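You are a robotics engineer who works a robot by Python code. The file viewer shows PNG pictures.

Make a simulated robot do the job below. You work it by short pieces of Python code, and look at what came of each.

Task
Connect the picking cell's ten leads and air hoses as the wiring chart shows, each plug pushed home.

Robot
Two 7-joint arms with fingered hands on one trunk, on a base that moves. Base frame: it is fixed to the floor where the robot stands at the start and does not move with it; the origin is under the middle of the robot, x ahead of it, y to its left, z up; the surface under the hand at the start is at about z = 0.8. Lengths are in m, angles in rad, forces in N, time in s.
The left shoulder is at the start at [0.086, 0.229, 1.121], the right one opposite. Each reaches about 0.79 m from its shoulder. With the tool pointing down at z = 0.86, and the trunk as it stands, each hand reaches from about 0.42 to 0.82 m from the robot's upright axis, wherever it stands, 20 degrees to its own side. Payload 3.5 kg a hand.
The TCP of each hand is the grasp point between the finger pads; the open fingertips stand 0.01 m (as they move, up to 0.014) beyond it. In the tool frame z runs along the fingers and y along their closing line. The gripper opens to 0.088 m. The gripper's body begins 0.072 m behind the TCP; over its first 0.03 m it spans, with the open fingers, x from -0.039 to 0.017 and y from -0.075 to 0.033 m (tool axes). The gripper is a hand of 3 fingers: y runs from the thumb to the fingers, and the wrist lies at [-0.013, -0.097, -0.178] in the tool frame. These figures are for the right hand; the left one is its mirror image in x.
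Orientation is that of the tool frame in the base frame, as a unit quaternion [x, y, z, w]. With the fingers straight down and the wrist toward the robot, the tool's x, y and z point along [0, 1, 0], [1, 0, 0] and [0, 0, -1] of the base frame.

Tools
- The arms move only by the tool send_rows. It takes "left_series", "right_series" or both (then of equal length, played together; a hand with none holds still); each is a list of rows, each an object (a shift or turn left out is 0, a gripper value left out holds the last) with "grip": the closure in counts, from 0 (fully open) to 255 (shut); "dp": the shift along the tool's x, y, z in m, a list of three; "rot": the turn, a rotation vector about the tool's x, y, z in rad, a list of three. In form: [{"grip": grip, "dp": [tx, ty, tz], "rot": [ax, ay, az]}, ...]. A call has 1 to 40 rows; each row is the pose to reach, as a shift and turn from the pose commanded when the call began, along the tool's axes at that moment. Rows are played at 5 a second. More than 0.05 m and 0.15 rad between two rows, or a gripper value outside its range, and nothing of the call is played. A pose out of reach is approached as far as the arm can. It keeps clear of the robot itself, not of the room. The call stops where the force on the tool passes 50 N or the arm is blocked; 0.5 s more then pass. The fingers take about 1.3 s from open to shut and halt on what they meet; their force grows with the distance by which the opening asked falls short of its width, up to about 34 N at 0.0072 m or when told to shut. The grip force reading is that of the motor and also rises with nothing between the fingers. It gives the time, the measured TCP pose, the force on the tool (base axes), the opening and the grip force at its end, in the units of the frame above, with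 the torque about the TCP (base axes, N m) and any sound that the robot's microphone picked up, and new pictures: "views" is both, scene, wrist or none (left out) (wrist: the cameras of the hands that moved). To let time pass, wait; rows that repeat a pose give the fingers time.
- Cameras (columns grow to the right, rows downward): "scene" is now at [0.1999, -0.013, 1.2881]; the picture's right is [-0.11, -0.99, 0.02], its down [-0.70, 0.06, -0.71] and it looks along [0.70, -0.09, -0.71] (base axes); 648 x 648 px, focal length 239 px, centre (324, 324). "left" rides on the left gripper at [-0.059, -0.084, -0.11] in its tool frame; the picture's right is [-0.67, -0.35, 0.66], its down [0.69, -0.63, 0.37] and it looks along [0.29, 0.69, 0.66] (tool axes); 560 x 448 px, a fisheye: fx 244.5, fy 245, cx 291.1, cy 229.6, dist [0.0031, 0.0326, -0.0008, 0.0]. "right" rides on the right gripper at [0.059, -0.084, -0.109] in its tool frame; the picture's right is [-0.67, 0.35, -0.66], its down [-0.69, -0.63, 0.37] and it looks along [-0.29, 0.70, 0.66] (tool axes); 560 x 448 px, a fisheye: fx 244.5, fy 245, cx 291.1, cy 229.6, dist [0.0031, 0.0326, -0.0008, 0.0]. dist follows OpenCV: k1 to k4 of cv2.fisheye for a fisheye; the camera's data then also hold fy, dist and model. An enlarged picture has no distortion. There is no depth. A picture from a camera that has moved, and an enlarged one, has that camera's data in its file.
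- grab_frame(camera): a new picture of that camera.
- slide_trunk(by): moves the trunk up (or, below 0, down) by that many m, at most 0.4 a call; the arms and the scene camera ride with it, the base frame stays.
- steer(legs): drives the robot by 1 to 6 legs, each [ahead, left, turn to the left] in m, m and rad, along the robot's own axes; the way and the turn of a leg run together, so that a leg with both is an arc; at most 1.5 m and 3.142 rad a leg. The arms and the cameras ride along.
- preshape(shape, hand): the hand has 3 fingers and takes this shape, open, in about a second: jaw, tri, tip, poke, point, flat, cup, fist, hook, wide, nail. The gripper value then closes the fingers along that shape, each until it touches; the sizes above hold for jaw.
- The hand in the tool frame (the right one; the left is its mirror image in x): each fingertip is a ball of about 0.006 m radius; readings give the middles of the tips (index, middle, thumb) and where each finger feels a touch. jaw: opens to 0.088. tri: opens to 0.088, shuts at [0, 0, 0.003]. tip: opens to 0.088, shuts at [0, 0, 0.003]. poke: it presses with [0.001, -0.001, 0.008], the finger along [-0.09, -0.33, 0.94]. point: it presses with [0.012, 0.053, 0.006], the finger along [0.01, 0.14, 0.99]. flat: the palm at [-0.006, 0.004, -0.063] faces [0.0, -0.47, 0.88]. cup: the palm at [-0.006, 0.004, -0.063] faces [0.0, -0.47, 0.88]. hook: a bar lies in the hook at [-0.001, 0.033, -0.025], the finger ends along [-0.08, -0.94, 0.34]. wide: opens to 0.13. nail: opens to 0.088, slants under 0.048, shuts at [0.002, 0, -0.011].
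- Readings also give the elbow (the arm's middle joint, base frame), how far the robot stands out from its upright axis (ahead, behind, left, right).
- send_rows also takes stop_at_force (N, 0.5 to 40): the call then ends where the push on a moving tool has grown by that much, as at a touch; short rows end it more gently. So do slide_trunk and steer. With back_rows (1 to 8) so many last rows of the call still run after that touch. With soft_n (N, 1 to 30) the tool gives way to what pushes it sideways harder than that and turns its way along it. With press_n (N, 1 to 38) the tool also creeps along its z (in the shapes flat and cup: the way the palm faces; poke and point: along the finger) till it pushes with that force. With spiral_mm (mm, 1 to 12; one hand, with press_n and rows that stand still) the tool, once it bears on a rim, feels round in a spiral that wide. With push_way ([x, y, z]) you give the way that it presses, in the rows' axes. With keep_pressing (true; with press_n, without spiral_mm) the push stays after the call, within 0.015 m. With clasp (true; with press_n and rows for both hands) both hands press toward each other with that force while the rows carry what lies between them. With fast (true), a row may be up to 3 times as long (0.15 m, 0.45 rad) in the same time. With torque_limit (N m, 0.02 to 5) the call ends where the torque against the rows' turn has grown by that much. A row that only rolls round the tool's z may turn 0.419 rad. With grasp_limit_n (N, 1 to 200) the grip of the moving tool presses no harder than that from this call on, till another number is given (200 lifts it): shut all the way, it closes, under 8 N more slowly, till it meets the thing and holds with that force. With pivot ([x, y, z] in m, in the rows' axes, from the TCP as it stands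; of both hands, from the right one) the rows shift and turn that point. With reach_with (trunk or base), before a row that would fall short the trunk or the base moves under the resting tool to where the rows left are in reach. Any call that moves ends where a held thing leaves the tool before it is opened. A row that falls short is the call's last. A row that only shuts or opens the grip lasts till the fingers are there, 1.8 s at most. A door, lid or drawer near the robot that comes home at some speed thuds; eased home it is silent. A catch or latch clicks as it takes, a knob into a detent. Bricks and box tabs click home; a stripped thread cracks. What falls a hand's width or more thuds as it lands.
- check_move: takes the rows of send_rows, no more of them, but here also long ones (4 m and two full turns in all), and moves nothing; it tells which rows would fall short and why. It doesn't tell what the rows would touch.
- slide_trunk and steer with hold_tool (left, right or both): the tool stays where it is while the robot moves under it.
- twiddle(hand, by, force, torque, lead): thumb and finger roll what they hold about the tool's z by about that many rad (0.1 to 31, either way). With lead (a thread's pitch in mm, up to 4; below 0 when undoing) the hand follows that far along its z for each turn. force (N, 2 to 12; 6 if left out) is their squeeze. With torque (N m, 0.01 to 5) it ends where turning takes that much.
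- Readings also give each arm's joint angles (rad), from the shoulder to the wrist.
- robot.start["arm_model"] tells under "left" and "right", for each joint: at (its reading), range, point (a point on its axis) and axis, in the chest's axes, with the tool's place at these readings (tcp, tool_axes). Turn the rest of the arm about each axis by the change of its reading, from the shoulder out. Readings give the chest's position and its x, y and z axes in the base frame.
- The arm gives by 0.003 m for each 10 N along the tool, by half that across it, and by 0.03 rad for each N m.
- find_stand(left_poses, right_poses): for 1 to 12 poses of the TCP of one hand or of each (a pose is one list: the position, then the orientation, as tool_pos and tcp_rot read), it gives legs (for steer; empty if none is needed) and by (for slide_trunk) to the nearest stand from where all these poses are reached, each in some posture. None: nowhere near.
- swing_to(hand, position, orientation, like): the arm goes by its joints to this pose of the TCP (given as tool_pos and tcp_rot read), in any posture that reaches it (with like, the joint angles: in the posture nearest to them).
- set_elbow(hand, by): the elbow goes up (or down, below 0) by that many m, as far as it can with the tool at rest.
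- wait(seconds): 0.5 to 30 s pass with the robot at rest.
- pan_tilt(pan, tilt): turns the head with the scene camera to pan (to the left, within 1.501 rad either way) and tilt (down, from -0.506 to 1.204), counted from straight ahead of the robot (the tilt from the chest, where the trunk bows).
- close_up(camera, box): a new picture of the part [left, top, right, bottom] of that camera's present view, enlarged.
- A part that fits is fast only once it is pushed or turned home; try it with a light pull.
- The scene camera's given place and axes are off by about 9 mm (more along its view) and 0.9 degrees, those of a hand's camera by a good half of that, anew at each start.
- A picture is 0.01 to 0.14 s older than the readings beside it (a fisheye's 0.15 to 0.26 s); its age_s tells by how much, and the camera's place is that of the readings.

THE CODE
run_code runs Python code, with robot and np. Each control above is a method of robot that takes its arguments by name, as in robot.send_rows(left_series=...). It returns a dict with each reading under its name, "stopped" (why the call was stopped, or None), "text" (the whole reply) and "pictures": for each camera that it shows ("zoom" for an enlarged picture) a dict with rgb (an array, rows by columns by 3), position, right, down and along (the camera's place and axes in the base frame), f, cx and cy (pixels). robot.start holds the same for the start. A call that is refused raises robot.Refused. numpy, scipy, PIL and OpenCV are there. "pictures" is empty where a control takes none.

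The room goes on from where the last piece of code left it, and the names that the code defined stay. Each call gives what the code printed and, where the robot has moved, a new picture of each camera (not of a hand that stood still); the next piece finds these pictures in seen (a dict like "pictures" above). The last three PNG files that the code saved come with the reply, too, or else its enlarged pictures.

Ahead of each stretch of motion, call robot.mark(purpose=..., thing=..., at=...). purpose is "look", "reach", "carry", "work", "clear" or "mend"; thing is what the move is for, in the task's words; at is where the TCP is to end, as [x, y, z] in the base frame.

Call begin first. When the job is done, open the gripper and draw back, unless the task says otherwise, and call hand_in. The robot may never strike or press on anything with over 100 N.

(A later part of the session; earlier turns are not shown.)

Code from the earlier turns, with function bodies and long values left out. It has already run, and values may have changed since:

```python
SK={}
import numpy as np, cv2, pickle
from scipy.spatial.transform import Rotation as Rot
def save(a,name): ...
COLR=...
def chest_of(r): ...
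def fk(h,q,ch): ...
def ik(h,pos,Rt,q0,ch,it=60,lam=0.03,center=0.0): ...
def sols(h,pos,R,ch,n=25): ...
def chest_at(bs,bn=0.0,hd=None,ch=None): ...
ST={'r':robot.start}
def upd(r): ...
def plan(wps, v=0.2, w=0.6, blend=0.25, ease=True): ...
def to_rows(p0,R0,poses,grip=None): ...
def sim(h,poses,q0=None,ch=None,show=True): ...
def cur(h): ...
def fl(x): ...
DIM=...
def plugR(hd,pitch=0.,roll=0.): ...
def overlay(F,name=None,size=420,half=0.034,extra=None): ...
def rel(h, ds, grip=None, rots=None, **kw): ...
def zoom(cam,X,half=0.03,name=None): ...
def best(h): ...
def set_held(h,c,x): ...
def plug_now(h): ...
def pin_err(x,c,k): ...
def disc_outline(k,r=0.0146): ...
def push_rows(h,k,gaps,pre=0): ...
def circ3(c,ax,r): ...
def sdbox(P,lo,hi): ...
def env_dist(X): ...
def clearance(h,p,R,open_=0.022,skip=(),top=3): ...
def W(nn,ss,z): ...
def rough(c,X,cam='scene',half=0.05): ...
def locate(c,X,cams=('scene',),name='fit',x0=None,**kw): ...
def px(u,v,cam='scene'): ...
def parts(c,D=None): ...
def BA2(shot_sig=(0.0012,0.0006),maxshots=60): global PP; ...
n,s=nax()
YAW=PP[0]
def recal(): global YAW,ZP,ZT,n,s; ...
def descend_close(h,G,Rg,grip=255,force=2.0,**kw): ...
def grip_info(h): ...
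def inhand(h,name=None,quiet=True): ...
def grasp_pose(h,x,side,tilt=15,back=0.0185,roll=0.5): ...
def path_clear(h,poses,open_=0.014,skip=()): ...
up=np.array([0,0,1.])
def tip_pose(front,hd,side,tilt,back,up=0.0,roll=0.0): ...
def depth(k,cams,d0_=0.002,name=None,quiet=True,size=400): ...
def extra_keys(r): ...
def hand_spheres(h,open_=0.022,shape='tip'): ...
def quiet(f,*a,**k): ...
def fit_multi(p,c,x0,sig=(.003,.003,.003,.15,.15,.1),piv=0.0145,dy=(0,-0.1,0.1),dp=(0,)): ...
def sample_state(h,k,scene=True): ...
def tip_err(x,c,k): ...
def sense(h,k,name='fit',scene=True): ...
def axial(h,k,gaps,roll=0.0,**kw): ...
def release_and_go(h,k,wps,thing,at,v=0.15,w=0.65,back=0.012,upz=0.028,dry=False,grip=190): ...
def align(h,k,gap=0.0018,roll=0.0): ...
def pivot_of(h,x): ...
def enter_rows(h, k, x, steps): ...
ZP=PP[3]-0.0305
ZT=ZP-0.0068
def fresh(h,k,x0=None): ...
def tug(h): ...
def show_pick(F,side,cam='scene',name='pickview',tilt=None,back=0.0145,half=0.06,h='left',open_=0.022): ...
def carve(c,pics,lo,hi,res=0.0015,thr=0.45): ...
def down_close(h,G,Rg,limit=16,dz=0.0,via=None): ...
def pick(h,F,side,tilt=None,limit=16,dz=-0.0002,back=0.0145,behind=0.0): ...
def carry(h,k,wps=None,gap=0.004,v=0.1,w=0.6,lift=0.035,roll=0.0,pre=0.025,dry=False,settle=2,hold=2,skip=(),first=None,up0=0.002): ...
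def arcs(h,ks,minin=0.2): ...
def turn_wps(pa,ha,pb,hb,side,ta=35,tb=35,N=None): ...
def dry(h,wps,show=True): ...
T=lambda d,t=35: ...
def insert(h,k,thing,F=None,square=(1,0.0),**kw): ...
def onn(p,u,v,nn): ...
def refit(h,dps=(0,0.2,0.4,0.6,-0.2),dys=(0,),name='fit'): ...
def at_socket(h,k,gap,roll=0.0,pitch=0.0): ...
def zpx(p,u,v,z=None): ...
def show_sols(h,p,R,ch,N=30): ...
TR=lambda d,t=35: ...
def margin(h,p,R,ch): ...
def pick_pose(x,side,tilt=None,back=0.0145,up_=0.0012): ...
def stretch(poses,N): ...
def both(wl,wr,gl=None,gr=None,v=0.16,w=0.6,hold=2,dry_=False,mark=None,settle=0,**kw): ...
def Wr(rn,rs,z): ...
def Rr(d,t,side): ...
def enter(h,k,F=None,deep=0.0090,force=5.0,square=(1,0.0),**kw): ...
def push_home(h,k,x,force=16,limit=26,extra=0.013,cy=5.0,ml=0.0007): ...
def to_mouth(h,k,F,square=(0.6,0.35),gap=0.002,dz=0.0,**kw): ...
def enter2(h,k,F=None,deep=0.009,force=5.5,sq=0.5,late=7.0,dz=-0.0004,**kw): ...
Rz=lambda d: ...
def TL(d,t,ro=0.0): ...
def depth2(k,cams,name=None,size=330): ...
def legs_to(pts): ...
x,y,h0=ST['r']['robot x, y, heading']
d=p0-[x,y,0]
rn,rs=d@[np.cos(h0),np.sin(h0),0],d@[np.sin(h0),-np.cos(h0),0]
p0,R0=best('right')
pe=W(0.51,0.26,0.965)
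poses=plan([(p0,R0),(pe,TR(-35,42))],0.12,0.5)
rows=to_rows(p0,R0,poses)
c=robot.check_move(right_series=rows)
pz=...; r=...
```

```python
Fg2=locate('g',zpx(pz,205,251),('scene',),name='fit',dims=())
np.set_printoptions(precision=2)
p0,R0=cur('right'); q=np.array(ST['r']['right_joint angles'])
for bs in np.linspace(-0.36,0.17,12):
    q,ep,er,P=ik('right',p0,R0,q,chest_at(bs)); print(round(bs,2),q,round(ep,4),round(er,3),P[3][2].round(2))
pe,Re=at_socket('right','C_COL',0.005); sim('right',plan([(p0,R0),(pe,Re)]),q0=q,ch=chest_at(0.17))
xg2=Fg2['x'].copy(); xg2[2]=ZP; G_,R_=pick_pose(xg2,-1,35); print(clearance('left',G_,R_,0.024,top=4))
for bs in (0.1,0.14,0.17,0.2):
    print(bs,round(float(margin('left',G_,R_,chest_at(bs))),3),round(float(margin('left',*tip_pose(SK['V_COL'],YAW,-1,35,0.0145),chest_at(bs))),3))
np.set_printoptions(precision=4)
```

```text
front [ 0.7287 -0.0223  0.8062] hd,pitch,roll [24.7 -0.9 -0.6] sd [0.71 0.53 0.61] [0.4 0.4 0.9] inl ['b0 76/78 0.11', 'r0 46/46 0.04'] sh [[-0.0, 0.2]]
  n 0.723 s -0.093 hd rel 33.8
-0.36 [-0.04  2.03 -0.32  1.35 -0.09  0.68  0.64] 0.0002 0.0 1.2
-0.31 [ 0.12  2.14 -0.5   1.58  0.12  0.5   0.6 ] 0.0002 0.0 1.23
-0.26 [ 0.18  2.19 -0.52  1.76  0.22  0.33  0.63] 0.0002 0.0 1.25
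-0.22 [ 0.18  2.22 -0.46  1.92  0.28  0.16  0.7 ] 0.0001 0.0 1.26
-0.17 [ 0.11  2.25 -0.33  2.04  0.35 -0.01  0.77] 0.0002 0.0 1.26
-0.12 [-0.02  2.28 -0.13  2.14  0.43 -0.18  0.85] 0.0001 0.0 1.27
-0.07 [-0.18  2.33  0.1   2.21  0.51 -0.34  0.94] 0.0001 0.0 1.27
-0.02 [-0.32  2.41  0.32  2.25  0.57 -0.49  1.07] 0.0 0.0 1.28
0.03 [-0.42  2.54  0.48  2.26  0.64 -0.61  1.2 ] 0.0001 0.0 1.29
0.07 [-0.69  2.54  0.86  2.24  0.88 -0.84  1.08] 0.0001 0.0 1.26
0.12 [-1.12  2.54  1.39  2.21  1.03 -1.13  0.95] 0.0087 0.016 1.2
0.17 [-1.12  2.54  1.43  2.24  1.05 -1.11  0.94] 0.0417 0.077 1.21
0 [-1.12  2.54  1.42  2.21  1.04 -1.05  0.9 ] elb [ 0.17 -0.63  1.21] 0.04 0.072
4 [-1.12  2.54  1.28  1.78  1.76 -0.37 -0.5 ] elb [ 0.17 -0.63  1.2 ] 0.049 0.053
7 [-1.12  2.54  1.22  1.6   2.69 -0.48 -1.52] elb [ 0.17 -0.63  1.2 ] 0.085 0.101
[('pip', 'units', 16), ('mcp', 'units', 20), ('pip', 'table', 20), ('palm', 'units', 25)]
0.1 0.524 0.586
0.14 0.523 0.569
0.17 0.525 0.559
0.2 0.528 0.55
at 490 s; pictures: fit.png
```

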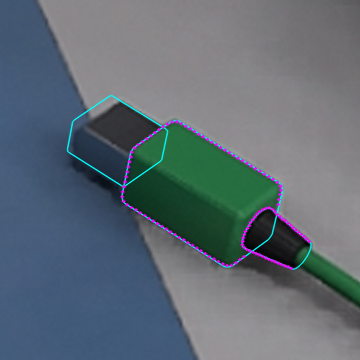

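```python
np.set_printoptions(precision=2)
print(ST['r']['right_elbow'])
q0=np.array(ST['r']['right_joint angles'])
S=sols('right',p0,R0,chest_at(-0.36),40); S=sorted(S,key=lambda t:t[1][3][2]); seen_=[]
for q,P in S:
    if all(np.abs(q-q2).max()>0.35 for q2 in seen_):
        seen_.append(q); qq=q.copy(); worst=0
        for bs in np.linspace(-0.36,0.17,12): qq,ep,er,P2=ik('right',p0,R0,qq,chest_at(bs)); worst=max(worst,ep)
        print(q,'elb z',P[3][2].round(2),'->',qq,round(worst,3),P2[3][2].round(2))
q=q0.copy()
for bs in np.linspace(-0.36,0.17,12):
    q,ep,er,P=ik('right',p0,R0,q,chest_at(bs),center=0.2)
    print(round(bs,2),q,round(ep,4),P[3][2].round(2))
np.set_printoptions(precision=4)
```

```text
[0.067, -0.1888, 1.1535]
[ 0.65  0.84  0.91  1.39  1.68 -2.11 -0.97] elb z 0.93 -> [ 0.88  0.22 -0.35  2.24  1.02 -2.38  0.4 ] 0.0 0.87
[0.88 0.71 1.12 1.4  2.83 2.43 0.32] elb z 0.94 -> [ 0.76 -0.33 -0.08  2.24  2.01  2.28  1.22] 0.0 0.85
[ 0.42  1.05  0.69  1.38 -2.37  1.72  1.05] elb z 0.96 -> [ 1.52  1.01 -1.07  2.22 -2.83  1.65  2.97] 0.016 1.1
[ 0.41  1.05  0.69  1.38  1.83 -1.72 -1.04] elb z 0.96 -> [ 1.05  0.58 -0.58  2.25  1.17 -2.19  0.69] 0.0 0.94
[ 1.09  0.63  1.32  1.41  1.4  -2.66 -1.  ] elb z 0.96 -> [ 0.77 -0.25 -0.12  2.24  0.61 -2.32 -0.16] 0.0 0.85
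[ 0.19  1.29  0.5   1.37  2.02 -1.33 -1.16] elb z 1.01 -> [ 1.21  0.77 -0.78  2.26  1.2  -2.01  0.83] 0.0 1.0
[ 1.42  0.6   1.63  1.41  1.76  2.67 -0.48] elb z 1.03 -> [ 0.76 -0.37 -0.06  2.24  2.    2.26  1.19] 0.0 0.86
[ 1.43  0.6   1.64  1.41  0.83 -2.66 -1.4 ] elb z 1.04 -> [ 0.76 -0.37 -0.06  2.24  0.48 -2.26 -0.33] 0.0 0.86
[ 0.09  1.4   0.42  1.36 -1.65  1.17  1.26] elb z 1.04 -> [ 1.52  1.01 -1.07  2.22 -2.83  1.65  2.97] 0.016 1.1
[-0.04  1.56  0.33  1.35  2.33 -0.97 -1.38] elb z 1.09 -> [-1.12  2.54  1.43  2.24  1.05 -1.11  0.94] 0.042 1.21
[-0.1   1.62  0.3   1.35 -1.19  0.9   1.21] elb z 1.1 -> [-1.12  2.54  1.57  2.04 -2.23  1.09  2.97] 0.065 1.21
[-0.35  1.81  0.29  1.33  2.8  -0.74 -1.73] elb z 1.15 -> [-1.12  2.54  1.43  2.24  1.05 -1.11  0.94] 0.042 1.21
[-0.69  1.89  0.52  1.3  -0.5   0.7   0.89] elb z 1.17 -> [-1.12  2.54  1.57  2.04 -2.23  1.09  2.97] 0.065 1.21
[-1.07  1.9   0.88  1.28 -0.45  0.7   0.86] elb z 1.18 -> [-1.12  2.54  1.57  2.04 -2.23  1.09  2.97] 0.065 1.21
[ 1.96  0.78  2.14  1.4  -0.4  -2.   -2.32] elb z 1.18 -> [ 2.63 -0.37  2.54  2.11 -0.46 -1.56 -2.11] 0.092 1.23
[ 0.32  1.98 -0.6   1.37 -0.26  0.68  0.75] elb z 1.19 -> [-1.12  2.54  1.43  2.24  1.05 -1.11  0.94] 0.042 1.21
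[-0.13  2.07 -0.28  1.34 -2.78 -0.69 -2.21] elb z 1.21 -> [-1.12  2.54  1.43  2.24 -2.69  1.11 -2.8 ] 0.042 1.21
[-0.33  2.21 -0.28  1.33 -2.37 -0.75 -2.44] elb z 1.23 -> [-1.12  2.54  1.43  2.24 -2.69  1.11 -2.8 ] 0.042 1.21
[ 2.4   1.14  2.54  1.38  1.11  1.3  -0.31] elb z 1.27 -> [ 2.63 -0.37  2.54  2.11  1.77  1.56  0.11] 0.092 1.23
-0.36 [-0.04  2.03 -0.33  1.35 -0.09  0.68  0.64] 0.0002 1.2
-0.31 [ 0.13  2.13 -0.51  1.58  0.1   0.5   0.61] 0.0001 1.23
-0.26 [ 0.2   2.18 -0.53  1.76  0.17  0.33  0.66] 0.0001 1.24
-0.22 [ 0.19  2.22 -0.47  1.92  0.22  0.16  0.75] 0.0 1.25
-0.17 [ 0.11  2.25 -0.33  2.04  0.29 -0.01  0.84] 0.0 1.26
-0.12 [-0.02  2.29 -0.13  2.14  0.39 -0.17  0.9 ] 0.0 1.27
-0.07 [-0.18  2.33  0.1   2.21  0.52 -0.34  0.94] 0.0 1.27
-0.02 [-0.35  2.38  0.36  2.25  0.64 -0.51  0.99] 0.0 1.27
0.03 [-0.51  2.46  0.6   2.26  0.75 -0.67  1.06] 0.0 1.27
0.07 [-0.69  2.54  0.86  2.24  0.88 -0.84  1.08] 0.0 1.26
0.12 [-1.12  2.54  1.39  2.21  1.03 -1.13  0.95] 0.0087 1.2
0.17 [-1.12  2.54  1.43  2.24  1.05 -1.11  0.94] 0.0417 1.21
at 490 s; pictures: none, as the robot has not moved
```

```python
np.set_printoptions(precision=2)
q,ep,er,P=ik('right',p0,R0,np.array([0.09,1.4,0.42,1.36,-1.65,1.17,1.26]),chest_at(-0.36))
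for bs in np.linspace(-0.36,0.13,11):
    q,ep,er,P=ik('right',p0,R0,q,chest_at(bs),center=0.2); print(round(bs,2),q,round(ep,4),round(er,3),P[3][2].round(2))
sim('right',plan([(p0,R0),(pe,Re)]),q0=q,ch=chest_at(0.13))
np.set_printoptions(precision=4)
```

```text
-0.36 [ 0.08  1.41  0.41  1.36 -1.62  1.15  1.26] 0.0 0.0 1.05
-0.31 [-0.02  1.42  0.44  1.57 -1.68  1.05  1.49] 0.0001 0.0 1.05
-0.26 [-0.07  1.44  0.44  1.75 -1.77  0.96  1.73] 0.0001 0.001 1.06
-0.21 [-0.07  1.48  0.4   1.91 -1.89  0.9   1.99] 0.0 0.0 1.07
-0.16 [-0.    1.53  0.3   2.04 -2.05  0.88  2.25] 0.0001 0.0 1.08
-0.12 [ 0.18  1.54  0.12  2.16 -2.25  0.95  2.47] 0.0001 0.0 1.08
-0.07 [ 0.44  1.46 -0.08  2.26 -2.45  1.14  2.58] 0.0001 0.0 1.06
-0.02 [ 0.66  1.33 -0.26  2.32 -2.66  1.37  2.62] 0.0001 0.0 1.03
0.03 [ 0.85  1.21 -0.44  2.36 -2.83  1.56  2.65] 0.0002 0.001 1.02
0.08 [ 1.28  1.27 -0.92  2.36 -2.83  1.49  2.97] 0.0026 0.013 1.09
0.13 [ 1.42  1.13 -1.01  2.29 -2.83  1.58  2.97] 0.0108 0.055 1.09
0 [ 1.41  1.13 -1.02  2.28 -2.83  1.54  2.97] elb [ 0.22 -0.61  1.09] 0.007 0.036
4 [ 1.25  1.08 -0.83  1.77 -2.11  1.06  2.17] elb [ 0.22 -0.61  1.06] 0.0 0.0
7 [ 1.36  0.97 -0.88  1.33 -1.67  1.14  1.49] elb [ 0.25 -0.59  1.06] 0.0 0.0
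at 490 s; pictures: none, as the robot has not moved
```

```python
r=upd(robot.steer(legs=legs_to([(-0.08,0.0,0)]),hold_tool='right')); print(r['stopped'],r['robot x, y, heading'],extra_keys(r),r['right_joint angles'],r['right_elbow'])
Fh=refit('right',dps=(0,0.25)); grip_info('right')
p0,R0=best('right'); pe,Re=at_socket('right','C_COL',0.007)
print(clearance('right',*at_socket('right','C_COL',-0.014),0.012,top=5))
wp=[(W(0.59,0.30,0.965),TR(-10,38)),(pe-0.025*n+[0,0,0.004],Re),(pe,Re)]
poses=plan([(p0,R0)]+wp,0.1,0.5); print(len(poses),path_clear('right',poses)); dry('right',poses); sim('right',poses)
```

```text
None [0.0123, 0.0763, -0.155] {'stops so far': 1} [-0.08, 2.402, -0.047, 2.229, 0.23, -0.29, 1.225] [0.0966, -0.3882, 1.2933]
yaw -32.0 pitch 17.0 roll -3.2 lean in hand 25.0 ['b0 41/43 0.04', 'r0 45/46 0.06']
gf 12.1 w 0.011 F [0.3, -0.4, 0.0]
   idx tip [-15.7   9.7   0.2] touch [-16.7   7.1   0. ]
   mid tip [-30.9  -3.8  51.2] touch None
   th tip [-15.8 -10.    1.2] touch [-15.4  -7.3   1.5]
[('idx', 'units', 9), ('th', 'units', 10), ('pip', 'units', 10), ('pip', 'plug_C_DEP', 11), ('dip', 'units', 11)]
11 [(12, 'dip', 'plug_C_DEP'), (15, 'pip', 'plug_C_DEP'), (19, 'idx', 'plug_C_DEP'), (30, 'idx', 'units')]
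right hand would fall short: row 9, 10, 11 (row 9: joint 1, 2 at its end (1 is at the shoulder); short by 0.012 m and 0.035 rad; another posture of the arm reaches the last pose; with reach_with the robot looks for a place from which the rows are in reach)
0 [-0.12  2.37 -0.02  2.19  0.22 -0.25  1.17] elb [ 0.1  -0.39  1.29] 0.0 0.001
4 [-0.62  2.3   0.43  1.65 -0.04  0.45  0.8 ] elb [ 0.13 -0.41  1.24] 0.0 0.0
8 [-1.12  2.54  0.83  1.02 -0.24  1.11  0.67] elb [ 0.22 -0.39  1.19] 0.02 0.039
10 [-1.12  2.54  0.84  1.03 -0.24  1.08  0.69] elb [ 0.22 -0.39  1.19] 0.035 0.066
at 496 s; pictures: scene, left, fit.png
```

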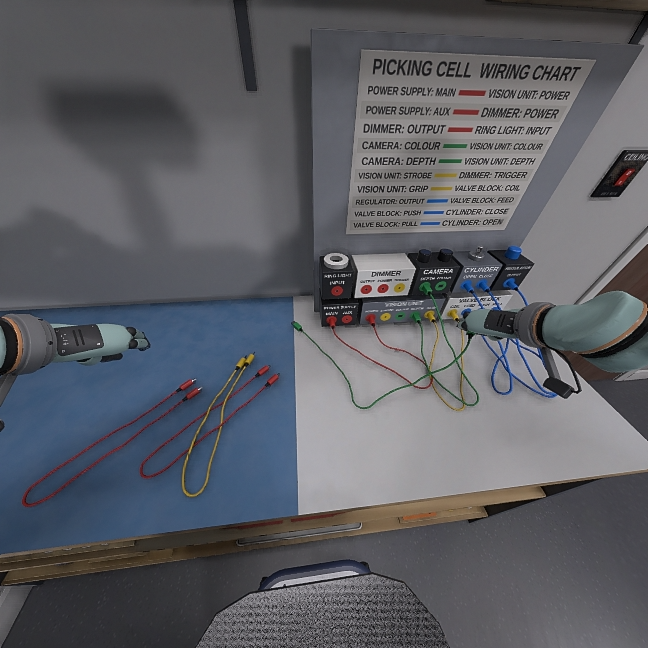

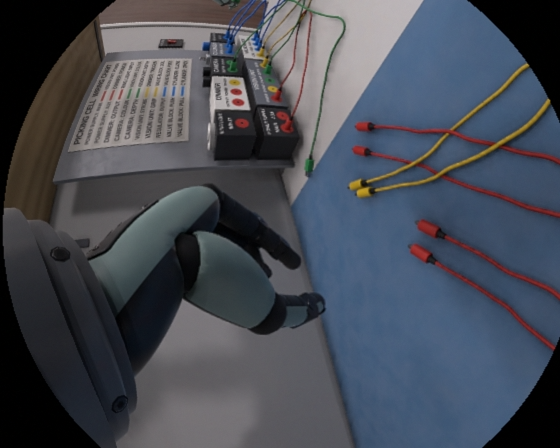

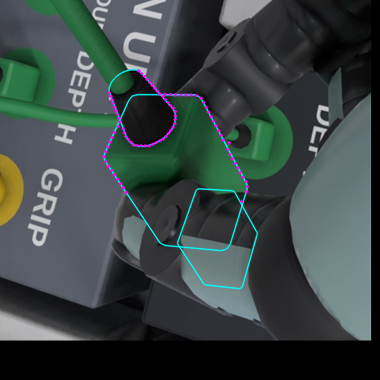

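```python
np.set_printoptions(precision=2)
chn=chest_of(ST['r']); pc,Rc=cur('right'); q=np.array(ST['r']['right_joint angles'])
def null_step(h,q,ch,p,R,dz):
    o=fk(h,q,ch); J=np.vstack([np.cross(o[3],o[0]-o[2]).T,o[3].T]); v=np.linalg.svd(J)[2][-1]
    z0=o[2][3][2]; z1=fk(h,q+1e-3*v,ch)[2][3][2]; v=v*np.sign((z1-z0)*dz)
    return ik(h,p,R,q+0.08*v,ch)
for i in range(44):
    q,ep,er,P=null_step('right',q,chn,pc,Rc,-1)
    if i%4==3:
        qq=q.copy(); w=0
        for p_,R_ in poses+[at_socket('right','C_COL',-0.014)]: qq,e,_,P2=ik('right',p_,R_,qq,chn); w=max(w,e)
        print(q,P[3][2].round(2),round(ep,4),'->',qq,round(w,3),P2[3][2].round(2))
np.set_printoptions(precision=4)
```

```text
[-0.11  2.33  0.    2.22  0.43 -0.31  0.99] 1.28 0.0 -> [-1.12  2.54  0.86  1.03 -0.25  1.04  0.71] 0.05 1.19
[-0.11  2.26  0.05  2.22  0.63 -0.35  0.76] 1.26 0.0 -> [-1.12  2.54  0.86  1.03 -0.25  1.04  0.71] 0.05 1.19
[-0.14  2.17  0.12  2.22  0.83 -0.41  0.55] 1.25 0.0001 -> [-1.12  2.54  0.86  1.03 -0.25  1.04  0.71] 0.05 1.19
[-0.23  2.08  0.26  2.21  0.98 -0.49  0.38] 1.22 0.0002 -> [-1.12  2.54  0.86  1.03 -0.25  1.04  0.71] 0.05 1.19
[-0.42  2.02  0.48  2.2   1.05 -0.55  0.3 ] 1.21 0.0001 -> [-1.12  2.48  1.09  1.22  2.83 -0.85 -1.47] 0.061 1.2
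[-0.64  2.    0.71  2.18  1.07 -0.58  0.26] 1.2 0.0002 -> [-1.12  2.48  1.09  1.22  2.83 -0.85 -1.47] 0.061 1.2
[-0.86  1.99  0.94  2.17  1.08 -0.6   0.24] 1.19 0.0001 -> [-1.12  2.48  1.09  1.22  2.83 -0.85 -1.47] 0.061 1.2
[-1.09  1.98  1.16  2.16  1.08 -0.61  0.23] 1.19 0.0002 -> [-1.12  2.48  1.09  1.22  2.83 -0.85 -1.47] 0.061 1.2
[-1.29  1.98  1.37  2.16  1.07 -0.62  0.21] 1.19 0.0003 -> [-1.12  2.48  1.09  1.22  2.83 -0.85 -1.47] 0.061 1.2
[-1.12  1.98  1.2   2.16  1.08 -0.61  0.22] 1.19 0.0002 -> [-1.12  2.48  1.09  1.22  2.83 -0.85 -1.47] 0.061 1.2
[-1.24  1.98  1.31  2.16  1.07 -0.62  0.22] 1.19 0.0002 -> [-1.12  2.48  1.09  1.22  2.83 -0.85 -1.47] 0.061 1.2
at 496 s; pictures: none, as the robot has not moved
```

```python
np.set_printoptions(precision=2)
q0=np.array(ST['r']['right_joint angles']); res=[]
for P_,hd,tl in [(W(0.58,0.29,0.975),-10,38),(W(0.54,0.28,0.98),-25,40),(W(0.60,0.30,0.97),0,35),(W(0.52,0.30,0.99),-10,45)]:
    Rt=TR(hd,tl)
    for q,P in sols('right',P_,Rt,chn,60):
        qq=q.copy(); w=0
        for p_,R_ in plan([(P_,Rt),(pe,Re),at_socket('right','C_COL',-0.014)]): qq,e,er,P2=ik('right',p_,R_,qq,chn); w=max(w,e)
        if w>0.001: continue
        tr=[fk('right',q0+(q-q0)*u,chn) for u in np.linspace(0,1,11)]
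        dev=np.array([o[0]-(pc+(P_-pc)*u) for o,u in zip(tr,np.linspace(0,1,11))]); ang=max(Rot.from_matrix(Rc.T@o[1]).magnitude() for o in tr)
        i=np.argmax(np.linalg.norm(dev,axis=1)); res.append((np.linalg.norm(dev[i]),np.degrees(ang),np.array([dev[i]@n,dev[i]@s,dev[i][2]]),q,P_,Rt,hd))
res.sort(key=lambda t:t[0]+0.001*t[1])
for t in res[:10]: print(round(t[0],3),round(t[1]),t[2],t[3],t[6],round(t[4]@n,2))
np.set_printoptions(precision=4)
```

```text
0.021 25 [ 0.01 -0.    0.02] [ 0.36  2.04 -0.37  1.96 -0.51  0.44  1.03] -10 0.52
0.042 14 [-0.01  0.01  0.04] [ 1.14  1.85 -1.    2.06 -1.69  0.54  2.29] -25 0.54
0.049 13 [-0.01  0.02  0.04] [ 1.39  1.86 -1.27  2.06 -1.68  0.51  2.3 ] -25 0.54
0.042 25 [0.   0.02 0.04] [ 0.97  1.98 -0.94  1.99 -0.74  0.48  1.19] -10 0.52
0.042 25 [0.   0.02 0.04] [ 0.98  1.98 -0.95  1.99 -0.74  0.48  1.19] -10 0.52
0.045 25 [0.   0.02 0.04] [ 1.06  1.97 -1.02  1.99 -0.76  0.49  1.21] -10 0.52
0.047 25 [0.   0.03 0.04] [ 1.12  1.97 -1.08  2.   -0.78  0.49  1.21] -10 0.52
0.049 25 [0.   0.03 0.04] [ 1.15  1.97 -1.11  2.   -0.78  0.49  1.21] -10 0.52
0.065 10 [0.01 0.06 0.03] [ 0.52  1.72 -0.27  2.02  1.72 -0.72 -0.53] -25 0.54
0.065 10 [0.01 0.06 0.03] [ 0.5   1.7  -0.24  2.02  1.72 -0.75 -0.52] -25 0.54
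at 496 s; pictures: none, as the robot has not moved
```

```python
t=res[2]; print(t[3],t[6])
robot.mark(purpose='carry',thing='green lead to CAMERA: COLOUR',at=fl(pe))
r=upd(robot.swing_to(hand='right',position=fl(t[4]),orientation=fl(Rot.from_matrix(t[5]).as_quat()),like=fl(t[3]))); print(r['stopped'],r['right_joint angles'],r['right_elbow'],extra_keys(r))
Fh=refit('right',dps=(0,0.25)); grip_info('right')
p0,R0=best('right'); pe,Re=at_socket('right','C_COL',0.007)
wp=[(W(0.605,0.30,0.962),TR(-8,34)),(pe-0.022*n+[0,0,0.004],Re),(pe,Re)]
poses=plan([(p0,R0)]+wp,0.1,0.5); print(len(poses),path_clear('right',poses)); okk=dry('right',poses+[at_socket('right','C_COL',-0.014)]); sim('right',poses)
```

```text
[ 1.3892  1.8583 -1.2718  2.0634 -1.6802  0.5139  2.2979] -25
None [1.377, 1.869, -1.241, 2.077, -1.688, 0.531, 2.307] [0.0721, -0.4611, 1.182] {'stops so far': 1}
yaw -24.4 pitch 16.5 roll -1.3 lean in hand 23.3 ['b0 42/43 0.02', 'r0 38/39 0.06']
gf 11.8 w 0.0105 F [0.8, 0.0, 0.4]
   idx tip [-15.6  10.   -0.1] touch [-15.    7.5  -0.1]
   mid tip [-28.8  -2.8  51.6] touch None
   th tip [-15.7 -10.5   0.4] touch [-15.9  -7.2   0.5]
9 [(12, 'dip', 'plug_C_DEP'), (14, 'pip', 'plug_C_DEP'), (18, 'idx', 'plug_C_DEP'), (30, 'idx', 'units')]
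every row is in reach
0 [ 1.37  1.85 -1.24  2.03 -1.6   0.53  2.2 ] elb [ 0.08 -0.46  1.18] 0.0 0.0
4 [ 1.36  1.54 -1.19  1.44 -1.08  1.    1.21] elb [ 0.16 -0.45  1.14] 0.0 0.0
8 [ 1.5   1.2  -1.26  0.87 -1.17  1.45  0.88] elb [ 0.25 -0.41  1.11] 0.0 0.0
at 500 s; pictures: scene, right, fit.png
```

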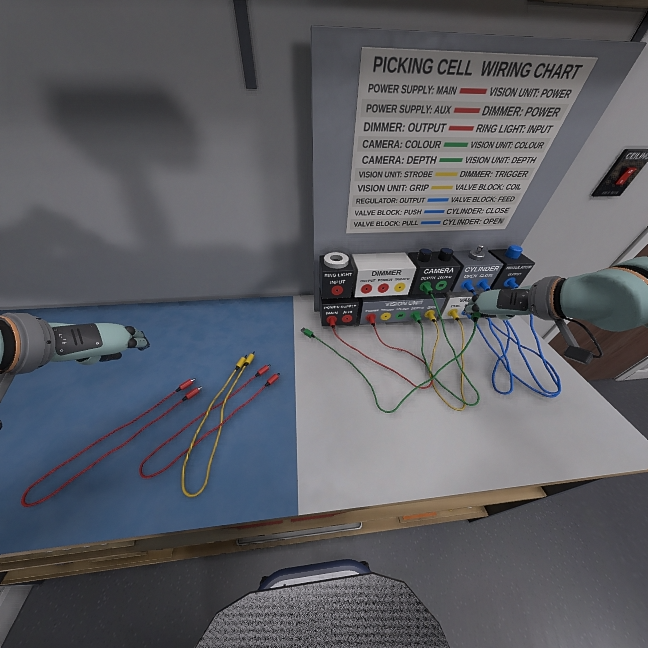

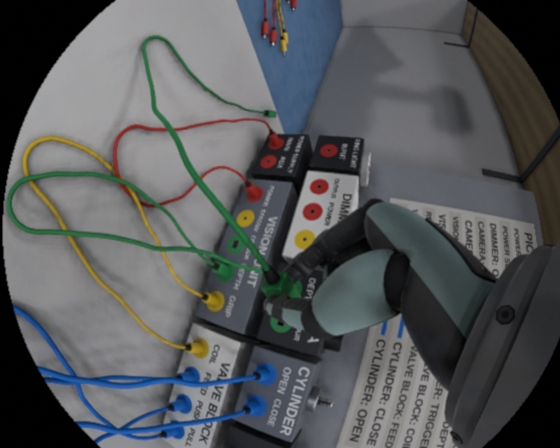

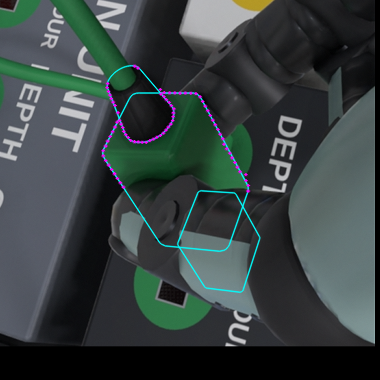

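```python
r=upd(robot.send_rows(right_series=to_rows(p0,R0,poses+[poses[-1]]*2),grasp_limit_n=15)); print(r['stopped'],r['right_joint angles'])
refit('right',dps=(0,0.15),name=None); Fh=sense('right','C_COL',scene=False); grip_info('right'); arcs('right',['C_COL','V_COL','OPEN'])
```

```text
None [1.501, 1.218, -1.255, 0.89, -1.166, 1.44, 0.892]
yaw -1.8 pitch 1.2 roll -0.7 lean in hand 22.2 ['b0 42/42 0.02', 'r0 47/47 0.03']
W tip gap 7.4 right 1.2 up 0.6 mm; yaw -1.8 pitch 1.1 roll -0.7 ['b0 41/42 0.02', 'r0 48/48 0.04']
F [-0.06, 0.02, 0.08] gf 15.1 tips [[0.9, 9.7, 2.8], [1.2, -10.3, 1.9]] {'stops so far': 1}
gf 15.1 w 0.0101 F [0.6, -0.3, 0.0]
   idx tip [-15.6   9.6   0.3] touch [-16.5   7.5   0.3]
   mid tip [-27.6  -4.4  52. ] touch None
   th tip [-15.8 -10.4   0.3] touch [-15.3  -6.2   0.5]
C_COL offset right/up [-0.08 -0.05] r 14.58 31
V_COL offset right/up [0.17 0.1 ] r 14.52 69
OPEN offset right/up [-0.05  0.02] r 14.61 76
at 502 s; pictures: scene, right, fit.png
```

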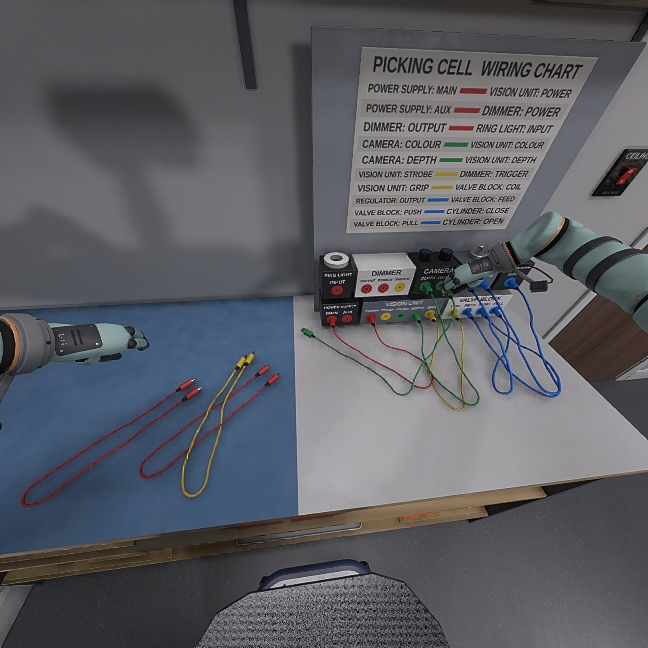

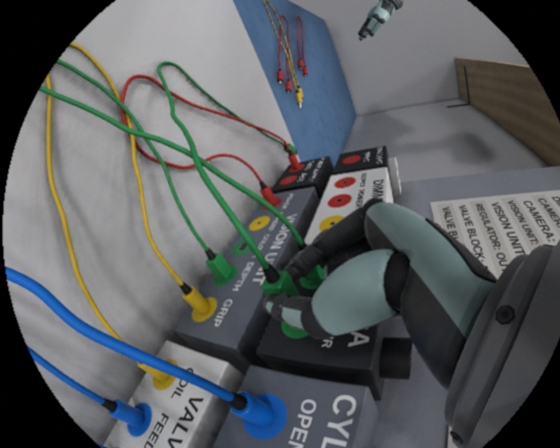

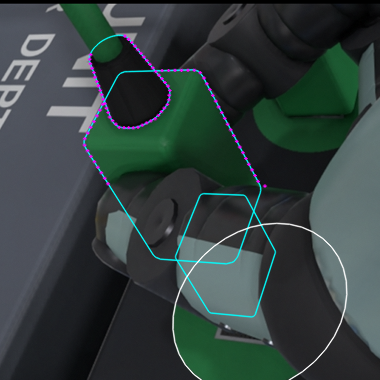

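```python
Fh,ok=insert('right','C_COL','push the green plug into CAMERA: COLOUR',F=Fh,square=(0.5,1),force=18,limit=30)
print(ok); grip_info('right')
```

```text
enter: stopped in row 7 (right hand): the force on the tool changed F [0.6, 0.7, -1.3] gf 15.0 {'stops so far': 1}
   tip gap 1.2 right 9.1 up -6.1 mm; yaw -20.5 pitch -11.1 roll 5.6 ['b0 37/37 0.02', 'r0 35/35 0.05']
gf 15.0 w 0.0099 F [0.6, 0.7, -1.3]
   idx tip [-15.5   9.9  -0.7] touch [-15.4   7.   -1.4]
   mid tip [-33.   -2.5  50.4] touch None
   th tip [-15.3 -10.2  -0.7] touch [-14.2  -6.9  -0. ]
NOT IN
False
gf 15.0 w 0.0099 F [0.6, 0.7, -1.3]
   idx tip [-15.5   9.9  -0.7] touch [-15.4   7.   -1.4]
   mid tip [-33.   -2.5  50.4] touch None
   th tip [-15.3 -10.2  -0.7] touch [-14.2  -6.9  -0. ]
at 505 s; pictures: scene, right, fit.png
```

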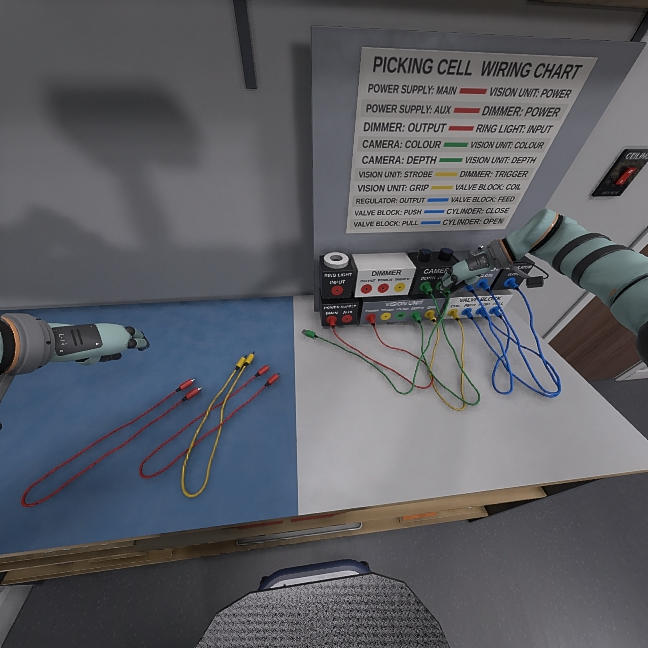

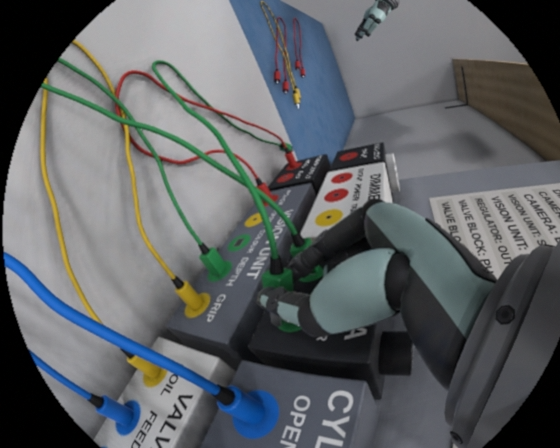

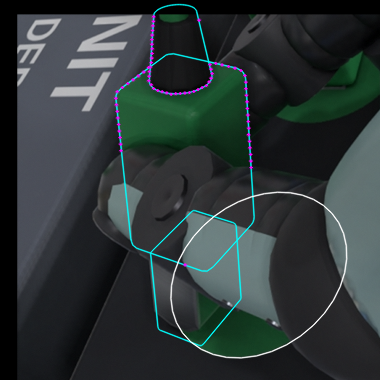

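```python
print(ST['r']['right_fingertips'],ST['r']['right_touch']); p0,R0=best('right'); print(np.array([n,s,up])@R0, ((p0-cur('right')[0])*1000).round(1))
robot.mark(purpose='mend',thing='green plug that caught the rim of CAMERA: COLOUR',at=fl(p0-0.003*n))
r=rel('right',[-0.002*n,-0.0035*n,-0.0035*n,-0.0035*n]); print(r['stopped'],r['right_fingertips'])
refit('right',dps=(0,0.15,-0.15),dys=(0,0.2),name=None); Fh=sense('right','C_COL',scene=False); grip_info('right')
```

```text
[[0.0004, 0.0095, 0.0035], [-0.0076, -0.0023, -0.0501], [0.0076, -0.0092, 0.0019]] [[0.0017, 0.0069, 0.0039], None, [0.0052, -0.0066, 0.0022]]
[[-0.9233 -0.0055  0.384 ]
 [-0.0074 -0.9995 -0.0321]
 [-0.3839  0.0324 -0.9228]] [-0.5 -0.4 -1.7]
None [[0.0014, 0.0095, 0.0032], [-0.0076, -0.0023, -0.0501], [0.0006, -0.0098, 0.0023]]
yaw -1.5 pitch -6.5 roll 2.6 lean in hand 29.0 ['b0 41/41 0.01', 'r0 42/42 0.05']
W tip gap 0.6 right 0.9 up -2.5 mm; yaw -1.6 pitch -6.4 roll 2.3 ['b0 41/41 0.01', 'r0 41/41 0.05']
F [0.21, 0.48, -0.68] gf 14.6 tips [[1.4, 9.5, 3.2], [0.6, -9.8, 2.3]] {'stops so far': 1}
gf 14.6 w 0.0097 F [-0.3, -0.3, 0.4]
   idx tip [-15.6  10.   -1. ] touch [-14.9   7.9   0.1]
   mid tip [-33.1  -1.8  50.1] touch None
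   th tip [-14.7  -9.2   0.4] touch [-14.7  -6.2  -0.9]
at 506 s; pictures: scene, right, fit.png
```

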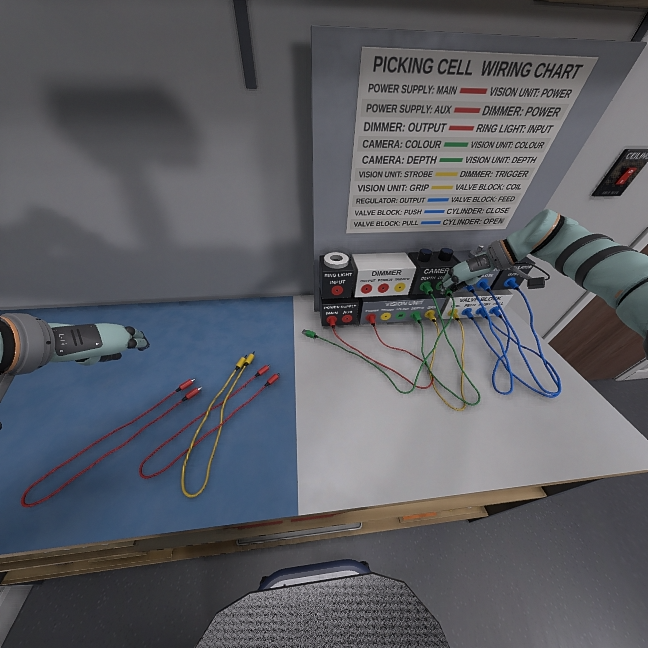

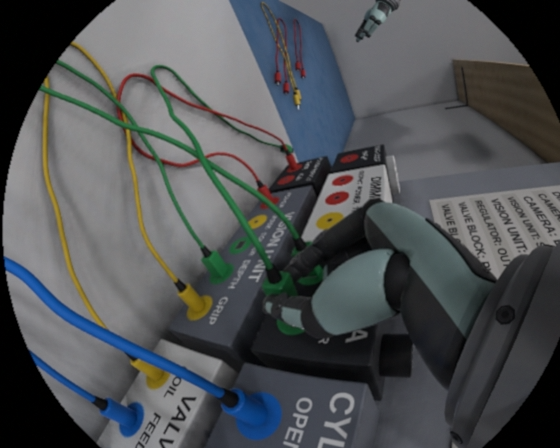

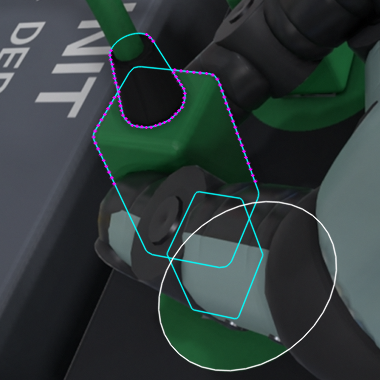

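```python
r=to_mouth('right','C_COL',Fh,square=(0.5,1.0),gap=0.0018); print(r['stopped'],r['right_fingertips'])
Fh=sense('right','C_COL',scene=True); grip_info('right'); arcs('right',['C_COL','V_COL','OPEN'])
p0,R0=best('right'); print(((p0-cur('right')[0])*1000).round(1))
```

```text
None [[0.0014, 0.0095, 0.0032], [-0.0076, -0.0023, -0.0501], [0.0001, -0.0107, 0.0034]]
W tip gap 2.1 right -1.2 up -1.3 mm; yaw 0.5 pitch -0.6 roll -0.3 ['b0 41/41 0.02', 'r0 41/41 0.06']
S tip gap 2.0 right -2.2 up -1.1 mm; yaw 2.2 pitch -0.2 roll 0.8 ['b0 39/48 0.10', 'r0 45/45 0.07']
F [-0.33, 0.39, 0.25] gf 15.5 tips [[1.4, 9.5, 3.2], [0.1, -10.7, 3.4]] {'stops so far': 1}
gf 15.5 w 0.0097 F [0.5, 0.5, -0.7]
   idx tip [-15.7   9.9  -0.8] touch [-15.8   7.4  -0.9]
   mid tip [-33.7  -2.   50.1] touch None
   th tip [-14.2 -10.3  -0.3] touch [-14.   -6.6   0. ]
C_COL offset right/up [ 0.19 -0.07] r 14.56 35
V_COL offset right/up [0.16 0.11] r 14.55 65
OPEN offset right/up [ 0.03 -0.08] r 14.57 74
[-1.4  0.6 -0.6]
at 507 s; pictures: scene, right, fit.png
```

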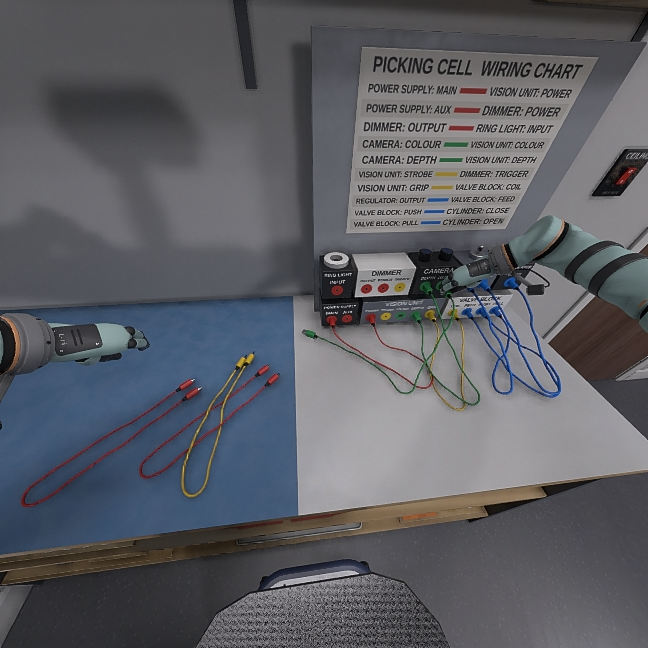

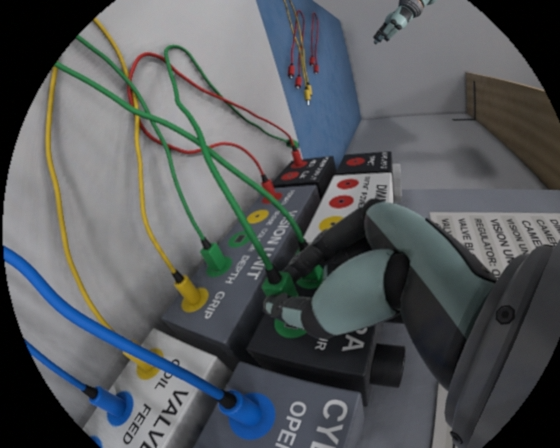

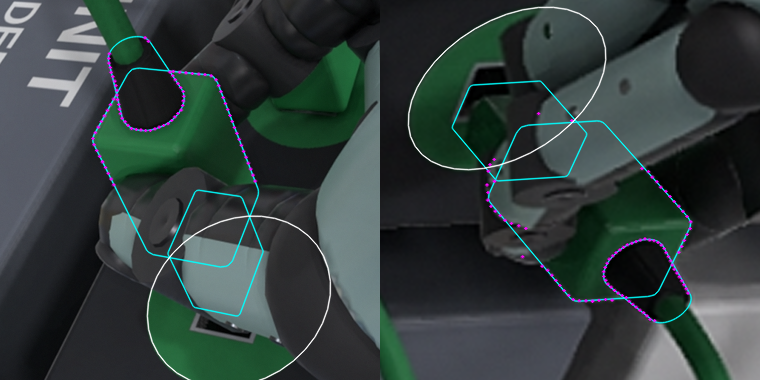

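```python
d=0.0015*s+0.0013*up+0.0005*n
r=rel('right',[d,d,d]); Fh=sense('right','C_COL',scene=True); print(r['right_fingertips'])
```

```text
W tip gap 1.7 right 0.8 up 1.0 mm; yaw 0.5 pitch -0.2 roll -0.8 ['b0 41/41 0.02', 'r0 36/36 0.06']
S tip gap 1.7 right 0.4 up 0.7 mm; yaw 0.9 pitch -0.3 roll 0.1 ['b0 33/45 0.05', 'r0 45/45 0.06']
F [0.23, -0.06, -0.14] gf 14.8 tips [[1.4, 9.5, 3.2], [0.1, -10.7, 3.4]] {'stops so far': 1}
[[0.0014, 0.0095, 0.0032], [-0.0076, -0.0023, -0.0501], [0.0001, -0.0107, 0.0034]]
at 508 s; pictures: scene, fit.png
```

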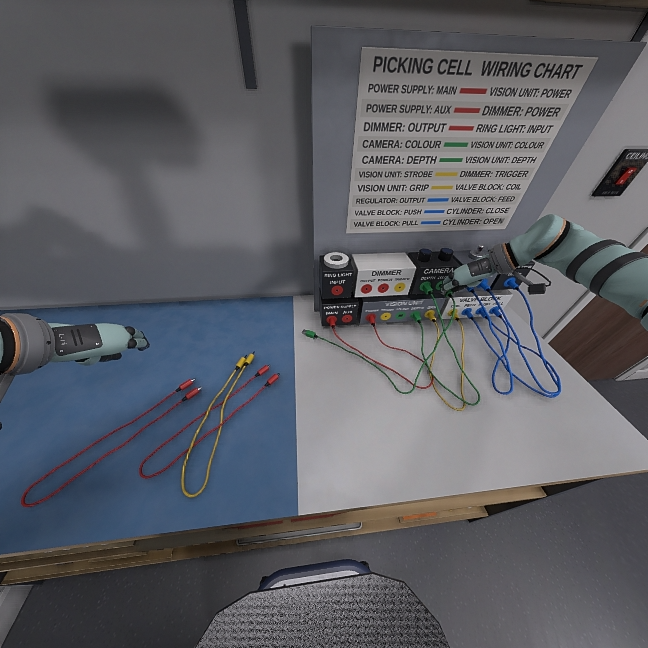

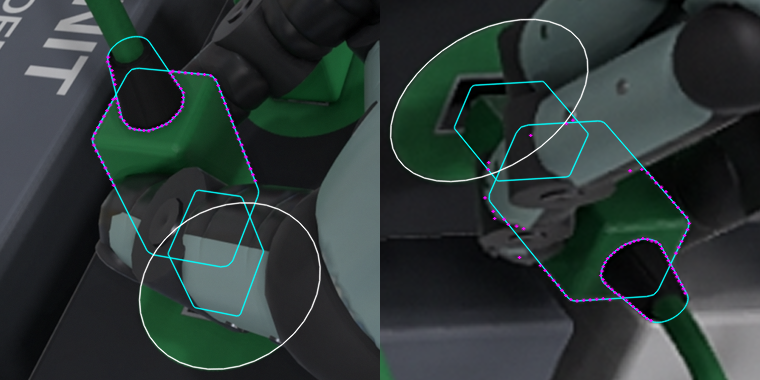

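```python
def slide_in(h,k,corr,gap,deep=0.0085,force=4.5):
    c=COLR[k]; Lp=DIM[c]['Lp']; deep=min(deep,Lp-0.003)
    ts=np.r_[np.arange(0.0005,gap+deep,0.0015),[gap+deep]*3]
    r=rel(h,[corr+n*t for t in ts],stop_at_force=force); print('slide:',(r['stopped'] or 'no stop')[:40],len(ts),'F',r.get(h+'_mean force',r[h+'_ft_force']),'gf',r[h+'_gripper_force'],r[h+'_fingertips'][2],extra_keys(r))
    p=quiet(zoom,h,SK[k]-n*(Lp+0.005),0.028)
    F=max([fit_multi(p,c,quiet(plug_now,h),dy=(0,-0.2,0.2)),fit_multi(p,c,np.r_[SK[k]-n*(Lp-deep+0.002),YAW,0,0],dy=(0,))],key=lambda F:F['score'])
    quiet(set_held,h,c,F['x']); print('  ',pin_err(F['x'],c,k),F['inl']); overlay(F,'fit',size=380,half=0.028,extra=[disc_outline(k)])
    e=tip_err(F['x'],c,k); return F,(e[0]<-0.003 and np.hypot(e[1],e[2])<0.0018)
robot.mark(purpose='work',thing='push the green plug into CAMERA: COLOUR',at=fl(SK['C_COL']-0.016*n))
Fh,ok=slide_in('right','C_COL',-0.0005*s-0.0006*up,0.0017); print(ok)
if ok:
    r=push_home('right','C_COL',Fh['x'],force=18,limit=30)
    g,Fd=depth('C_COL',['right'],name='fit'); quiet(set_held,'right','g',Fd['x']); grip_info('right')
```

```text
slide: stopped in row 8 (right hand): the force 10 F [-2.2, -1.8, 0.4] gf 15.1 [0.0009, -0.0095, 0.003] {'stops so far': 1}
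   tip gap -3.4 right -0.1 up 0.3 mm; yaw 3.2 pitch 1.5 roll -4.2 ['b0 43/43 0.02', 'r0 34/34 0.07']
True
stopped in row 9 (right hand): the force F [-7.0, 1.3, 0.9] gf 30.1 {'stops so far': 1}
C_COL shoulder gap 5.2 mm +-0.30 ['b0 39/39 0.06', 'r0 34/34 0.14']
gf 30.1 w 0.0081 F [-7.0, 1.3, 0.9]
   idx tip [-11.5  11.1   0.1] touch [-12.    7.5   0. ]
   mid tip [-28.6  -4.5  50.8] touch None
   th tip [-13.9  -8.5  -0.5] touch [-12.8  -5.4  -0.2]
at 513 s; pictures: scene, right, fit.png
```

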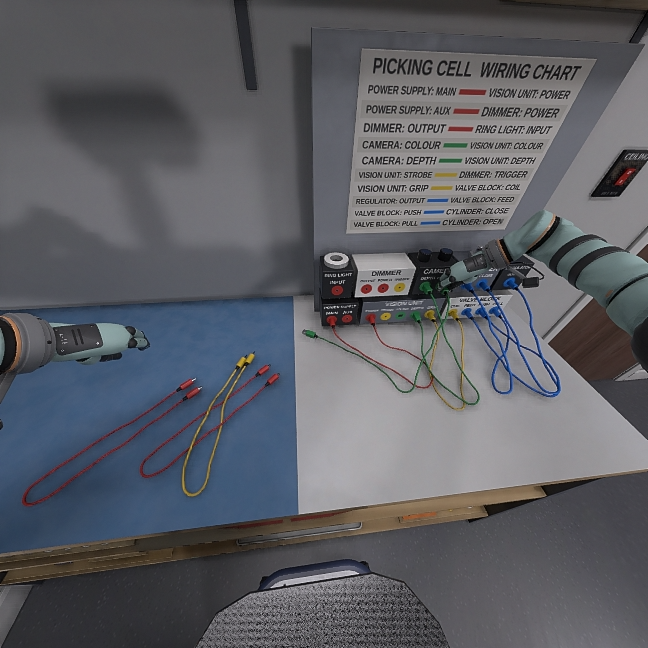

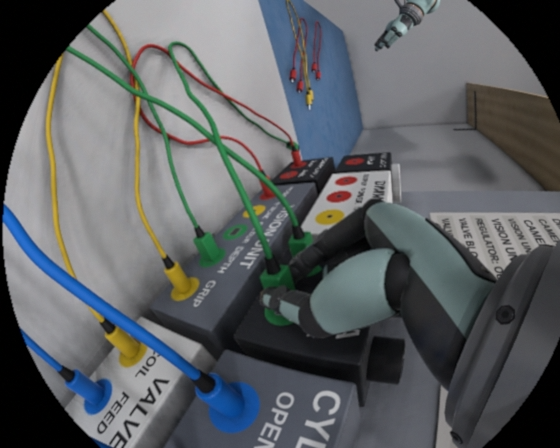

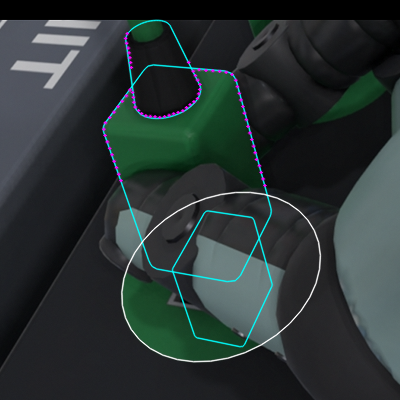

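```python
Fh=sense('right','C_COL',scene=True); p0,R0=best('right'); print(np.array([n,s,up])@R0, ST['r']['right_ft_torque'])
```

```text
W tip gap -9.1 right 1.1 up 0.4 mm; yaw -5.9 pitch 0.5 roll -0.4 ['b0 39/39 0.02', 'r0 31/32 0.05']
S tip gap -9.3 right 0.5 up 0.1 mm; yaw -5.3 pitch 0.0 roll 0.4 ['b0 38/39 0.04', 'r0 33/36 0.08']
F [-7.0, 1.3, 0.9] gf 30.1 tips [[0.2, 11.0, 3.5], [5.1, -8.1, 1.6]] {'stops so far': 1}
[[-0.8785 -0.0744  0.472 ]
 [ 0.0704 -0.9972 -0.0262]
 [-0.4726 -0.0102 -0.8812]] [-0.02, 0.01, 0.07]
at 513 s; pictures: fit.png
```

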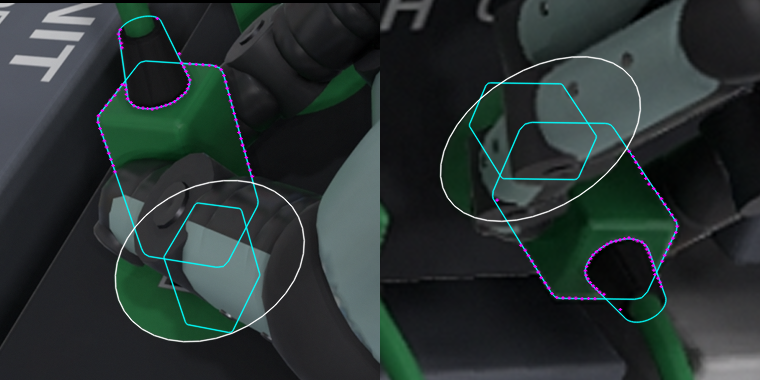

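```python
def square_push(h,k,x,force=13,limit=32,gain=1.0,extra=0.009):
    c=COLR[k]; rem=DIM[c]['Lp']+tip_err(x,c,k)[0]; a0=plugR(*x[3:6])[:,0]; b=pivot_of(h,x)+DIM[c]['Lp']*0.6; lat=gain*b*(a0-(a0@n)*n)
    yaw=(x[3]-YAW+np.pi)%(2*np.pi)-np.pi; ro=-up*yaw*gain; ts=np.r_[0,0.0005,np.arange(0.002,rem+extra,0.002)]
    r=rel(h,[lat*min(1,(i+1)/2)+n*t for i,t in enumerate(ts)],rots=[ro*min(1,(i+1)/3) for i in range(len(ts))],stop_at_force=force,grasp_limit_n=limit)
    print((r['stopped'] or 'no stop')[:40],len(ts),'F',r[h+'_ft_force'],'gf',r[h+'_gripper_force'],extra_keys(r)); return r
r=square_push('right','C_COL',Fh['x'])
g,Fd=depth('C_COL',['right'],name='fit'); quiet(set_held,'right','g',Fd['x']); grip_info('right')
```

```text
no stop 8 F [-18.1, 1.7, -1.3] gf 32.5 {'right hand out of reach, approached as far as the arm can': 'row 8 (row 8: the arm is stretched; short by 0.004 m and 0.0 rad)', 'stops so far': 1}
C_COL shoulder gap 2.7 mm +-0.30 ['b0 38/72 0.28', 'r0 1/2 0.39']
gf 32.5 w 0.0085 F [-18.1, 1.7, -1.3]
   idx tip [-9.5 11.9  1.7] touch [-8.8  8.7  3.1]
   mid tip [-24.   -5.6  54.2] touch None
   th tip [-15.5  -6.3   1. ] touch [-15.8  -4.9   0.8]
at 514 s; pictures: scene, right, fit.png
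```

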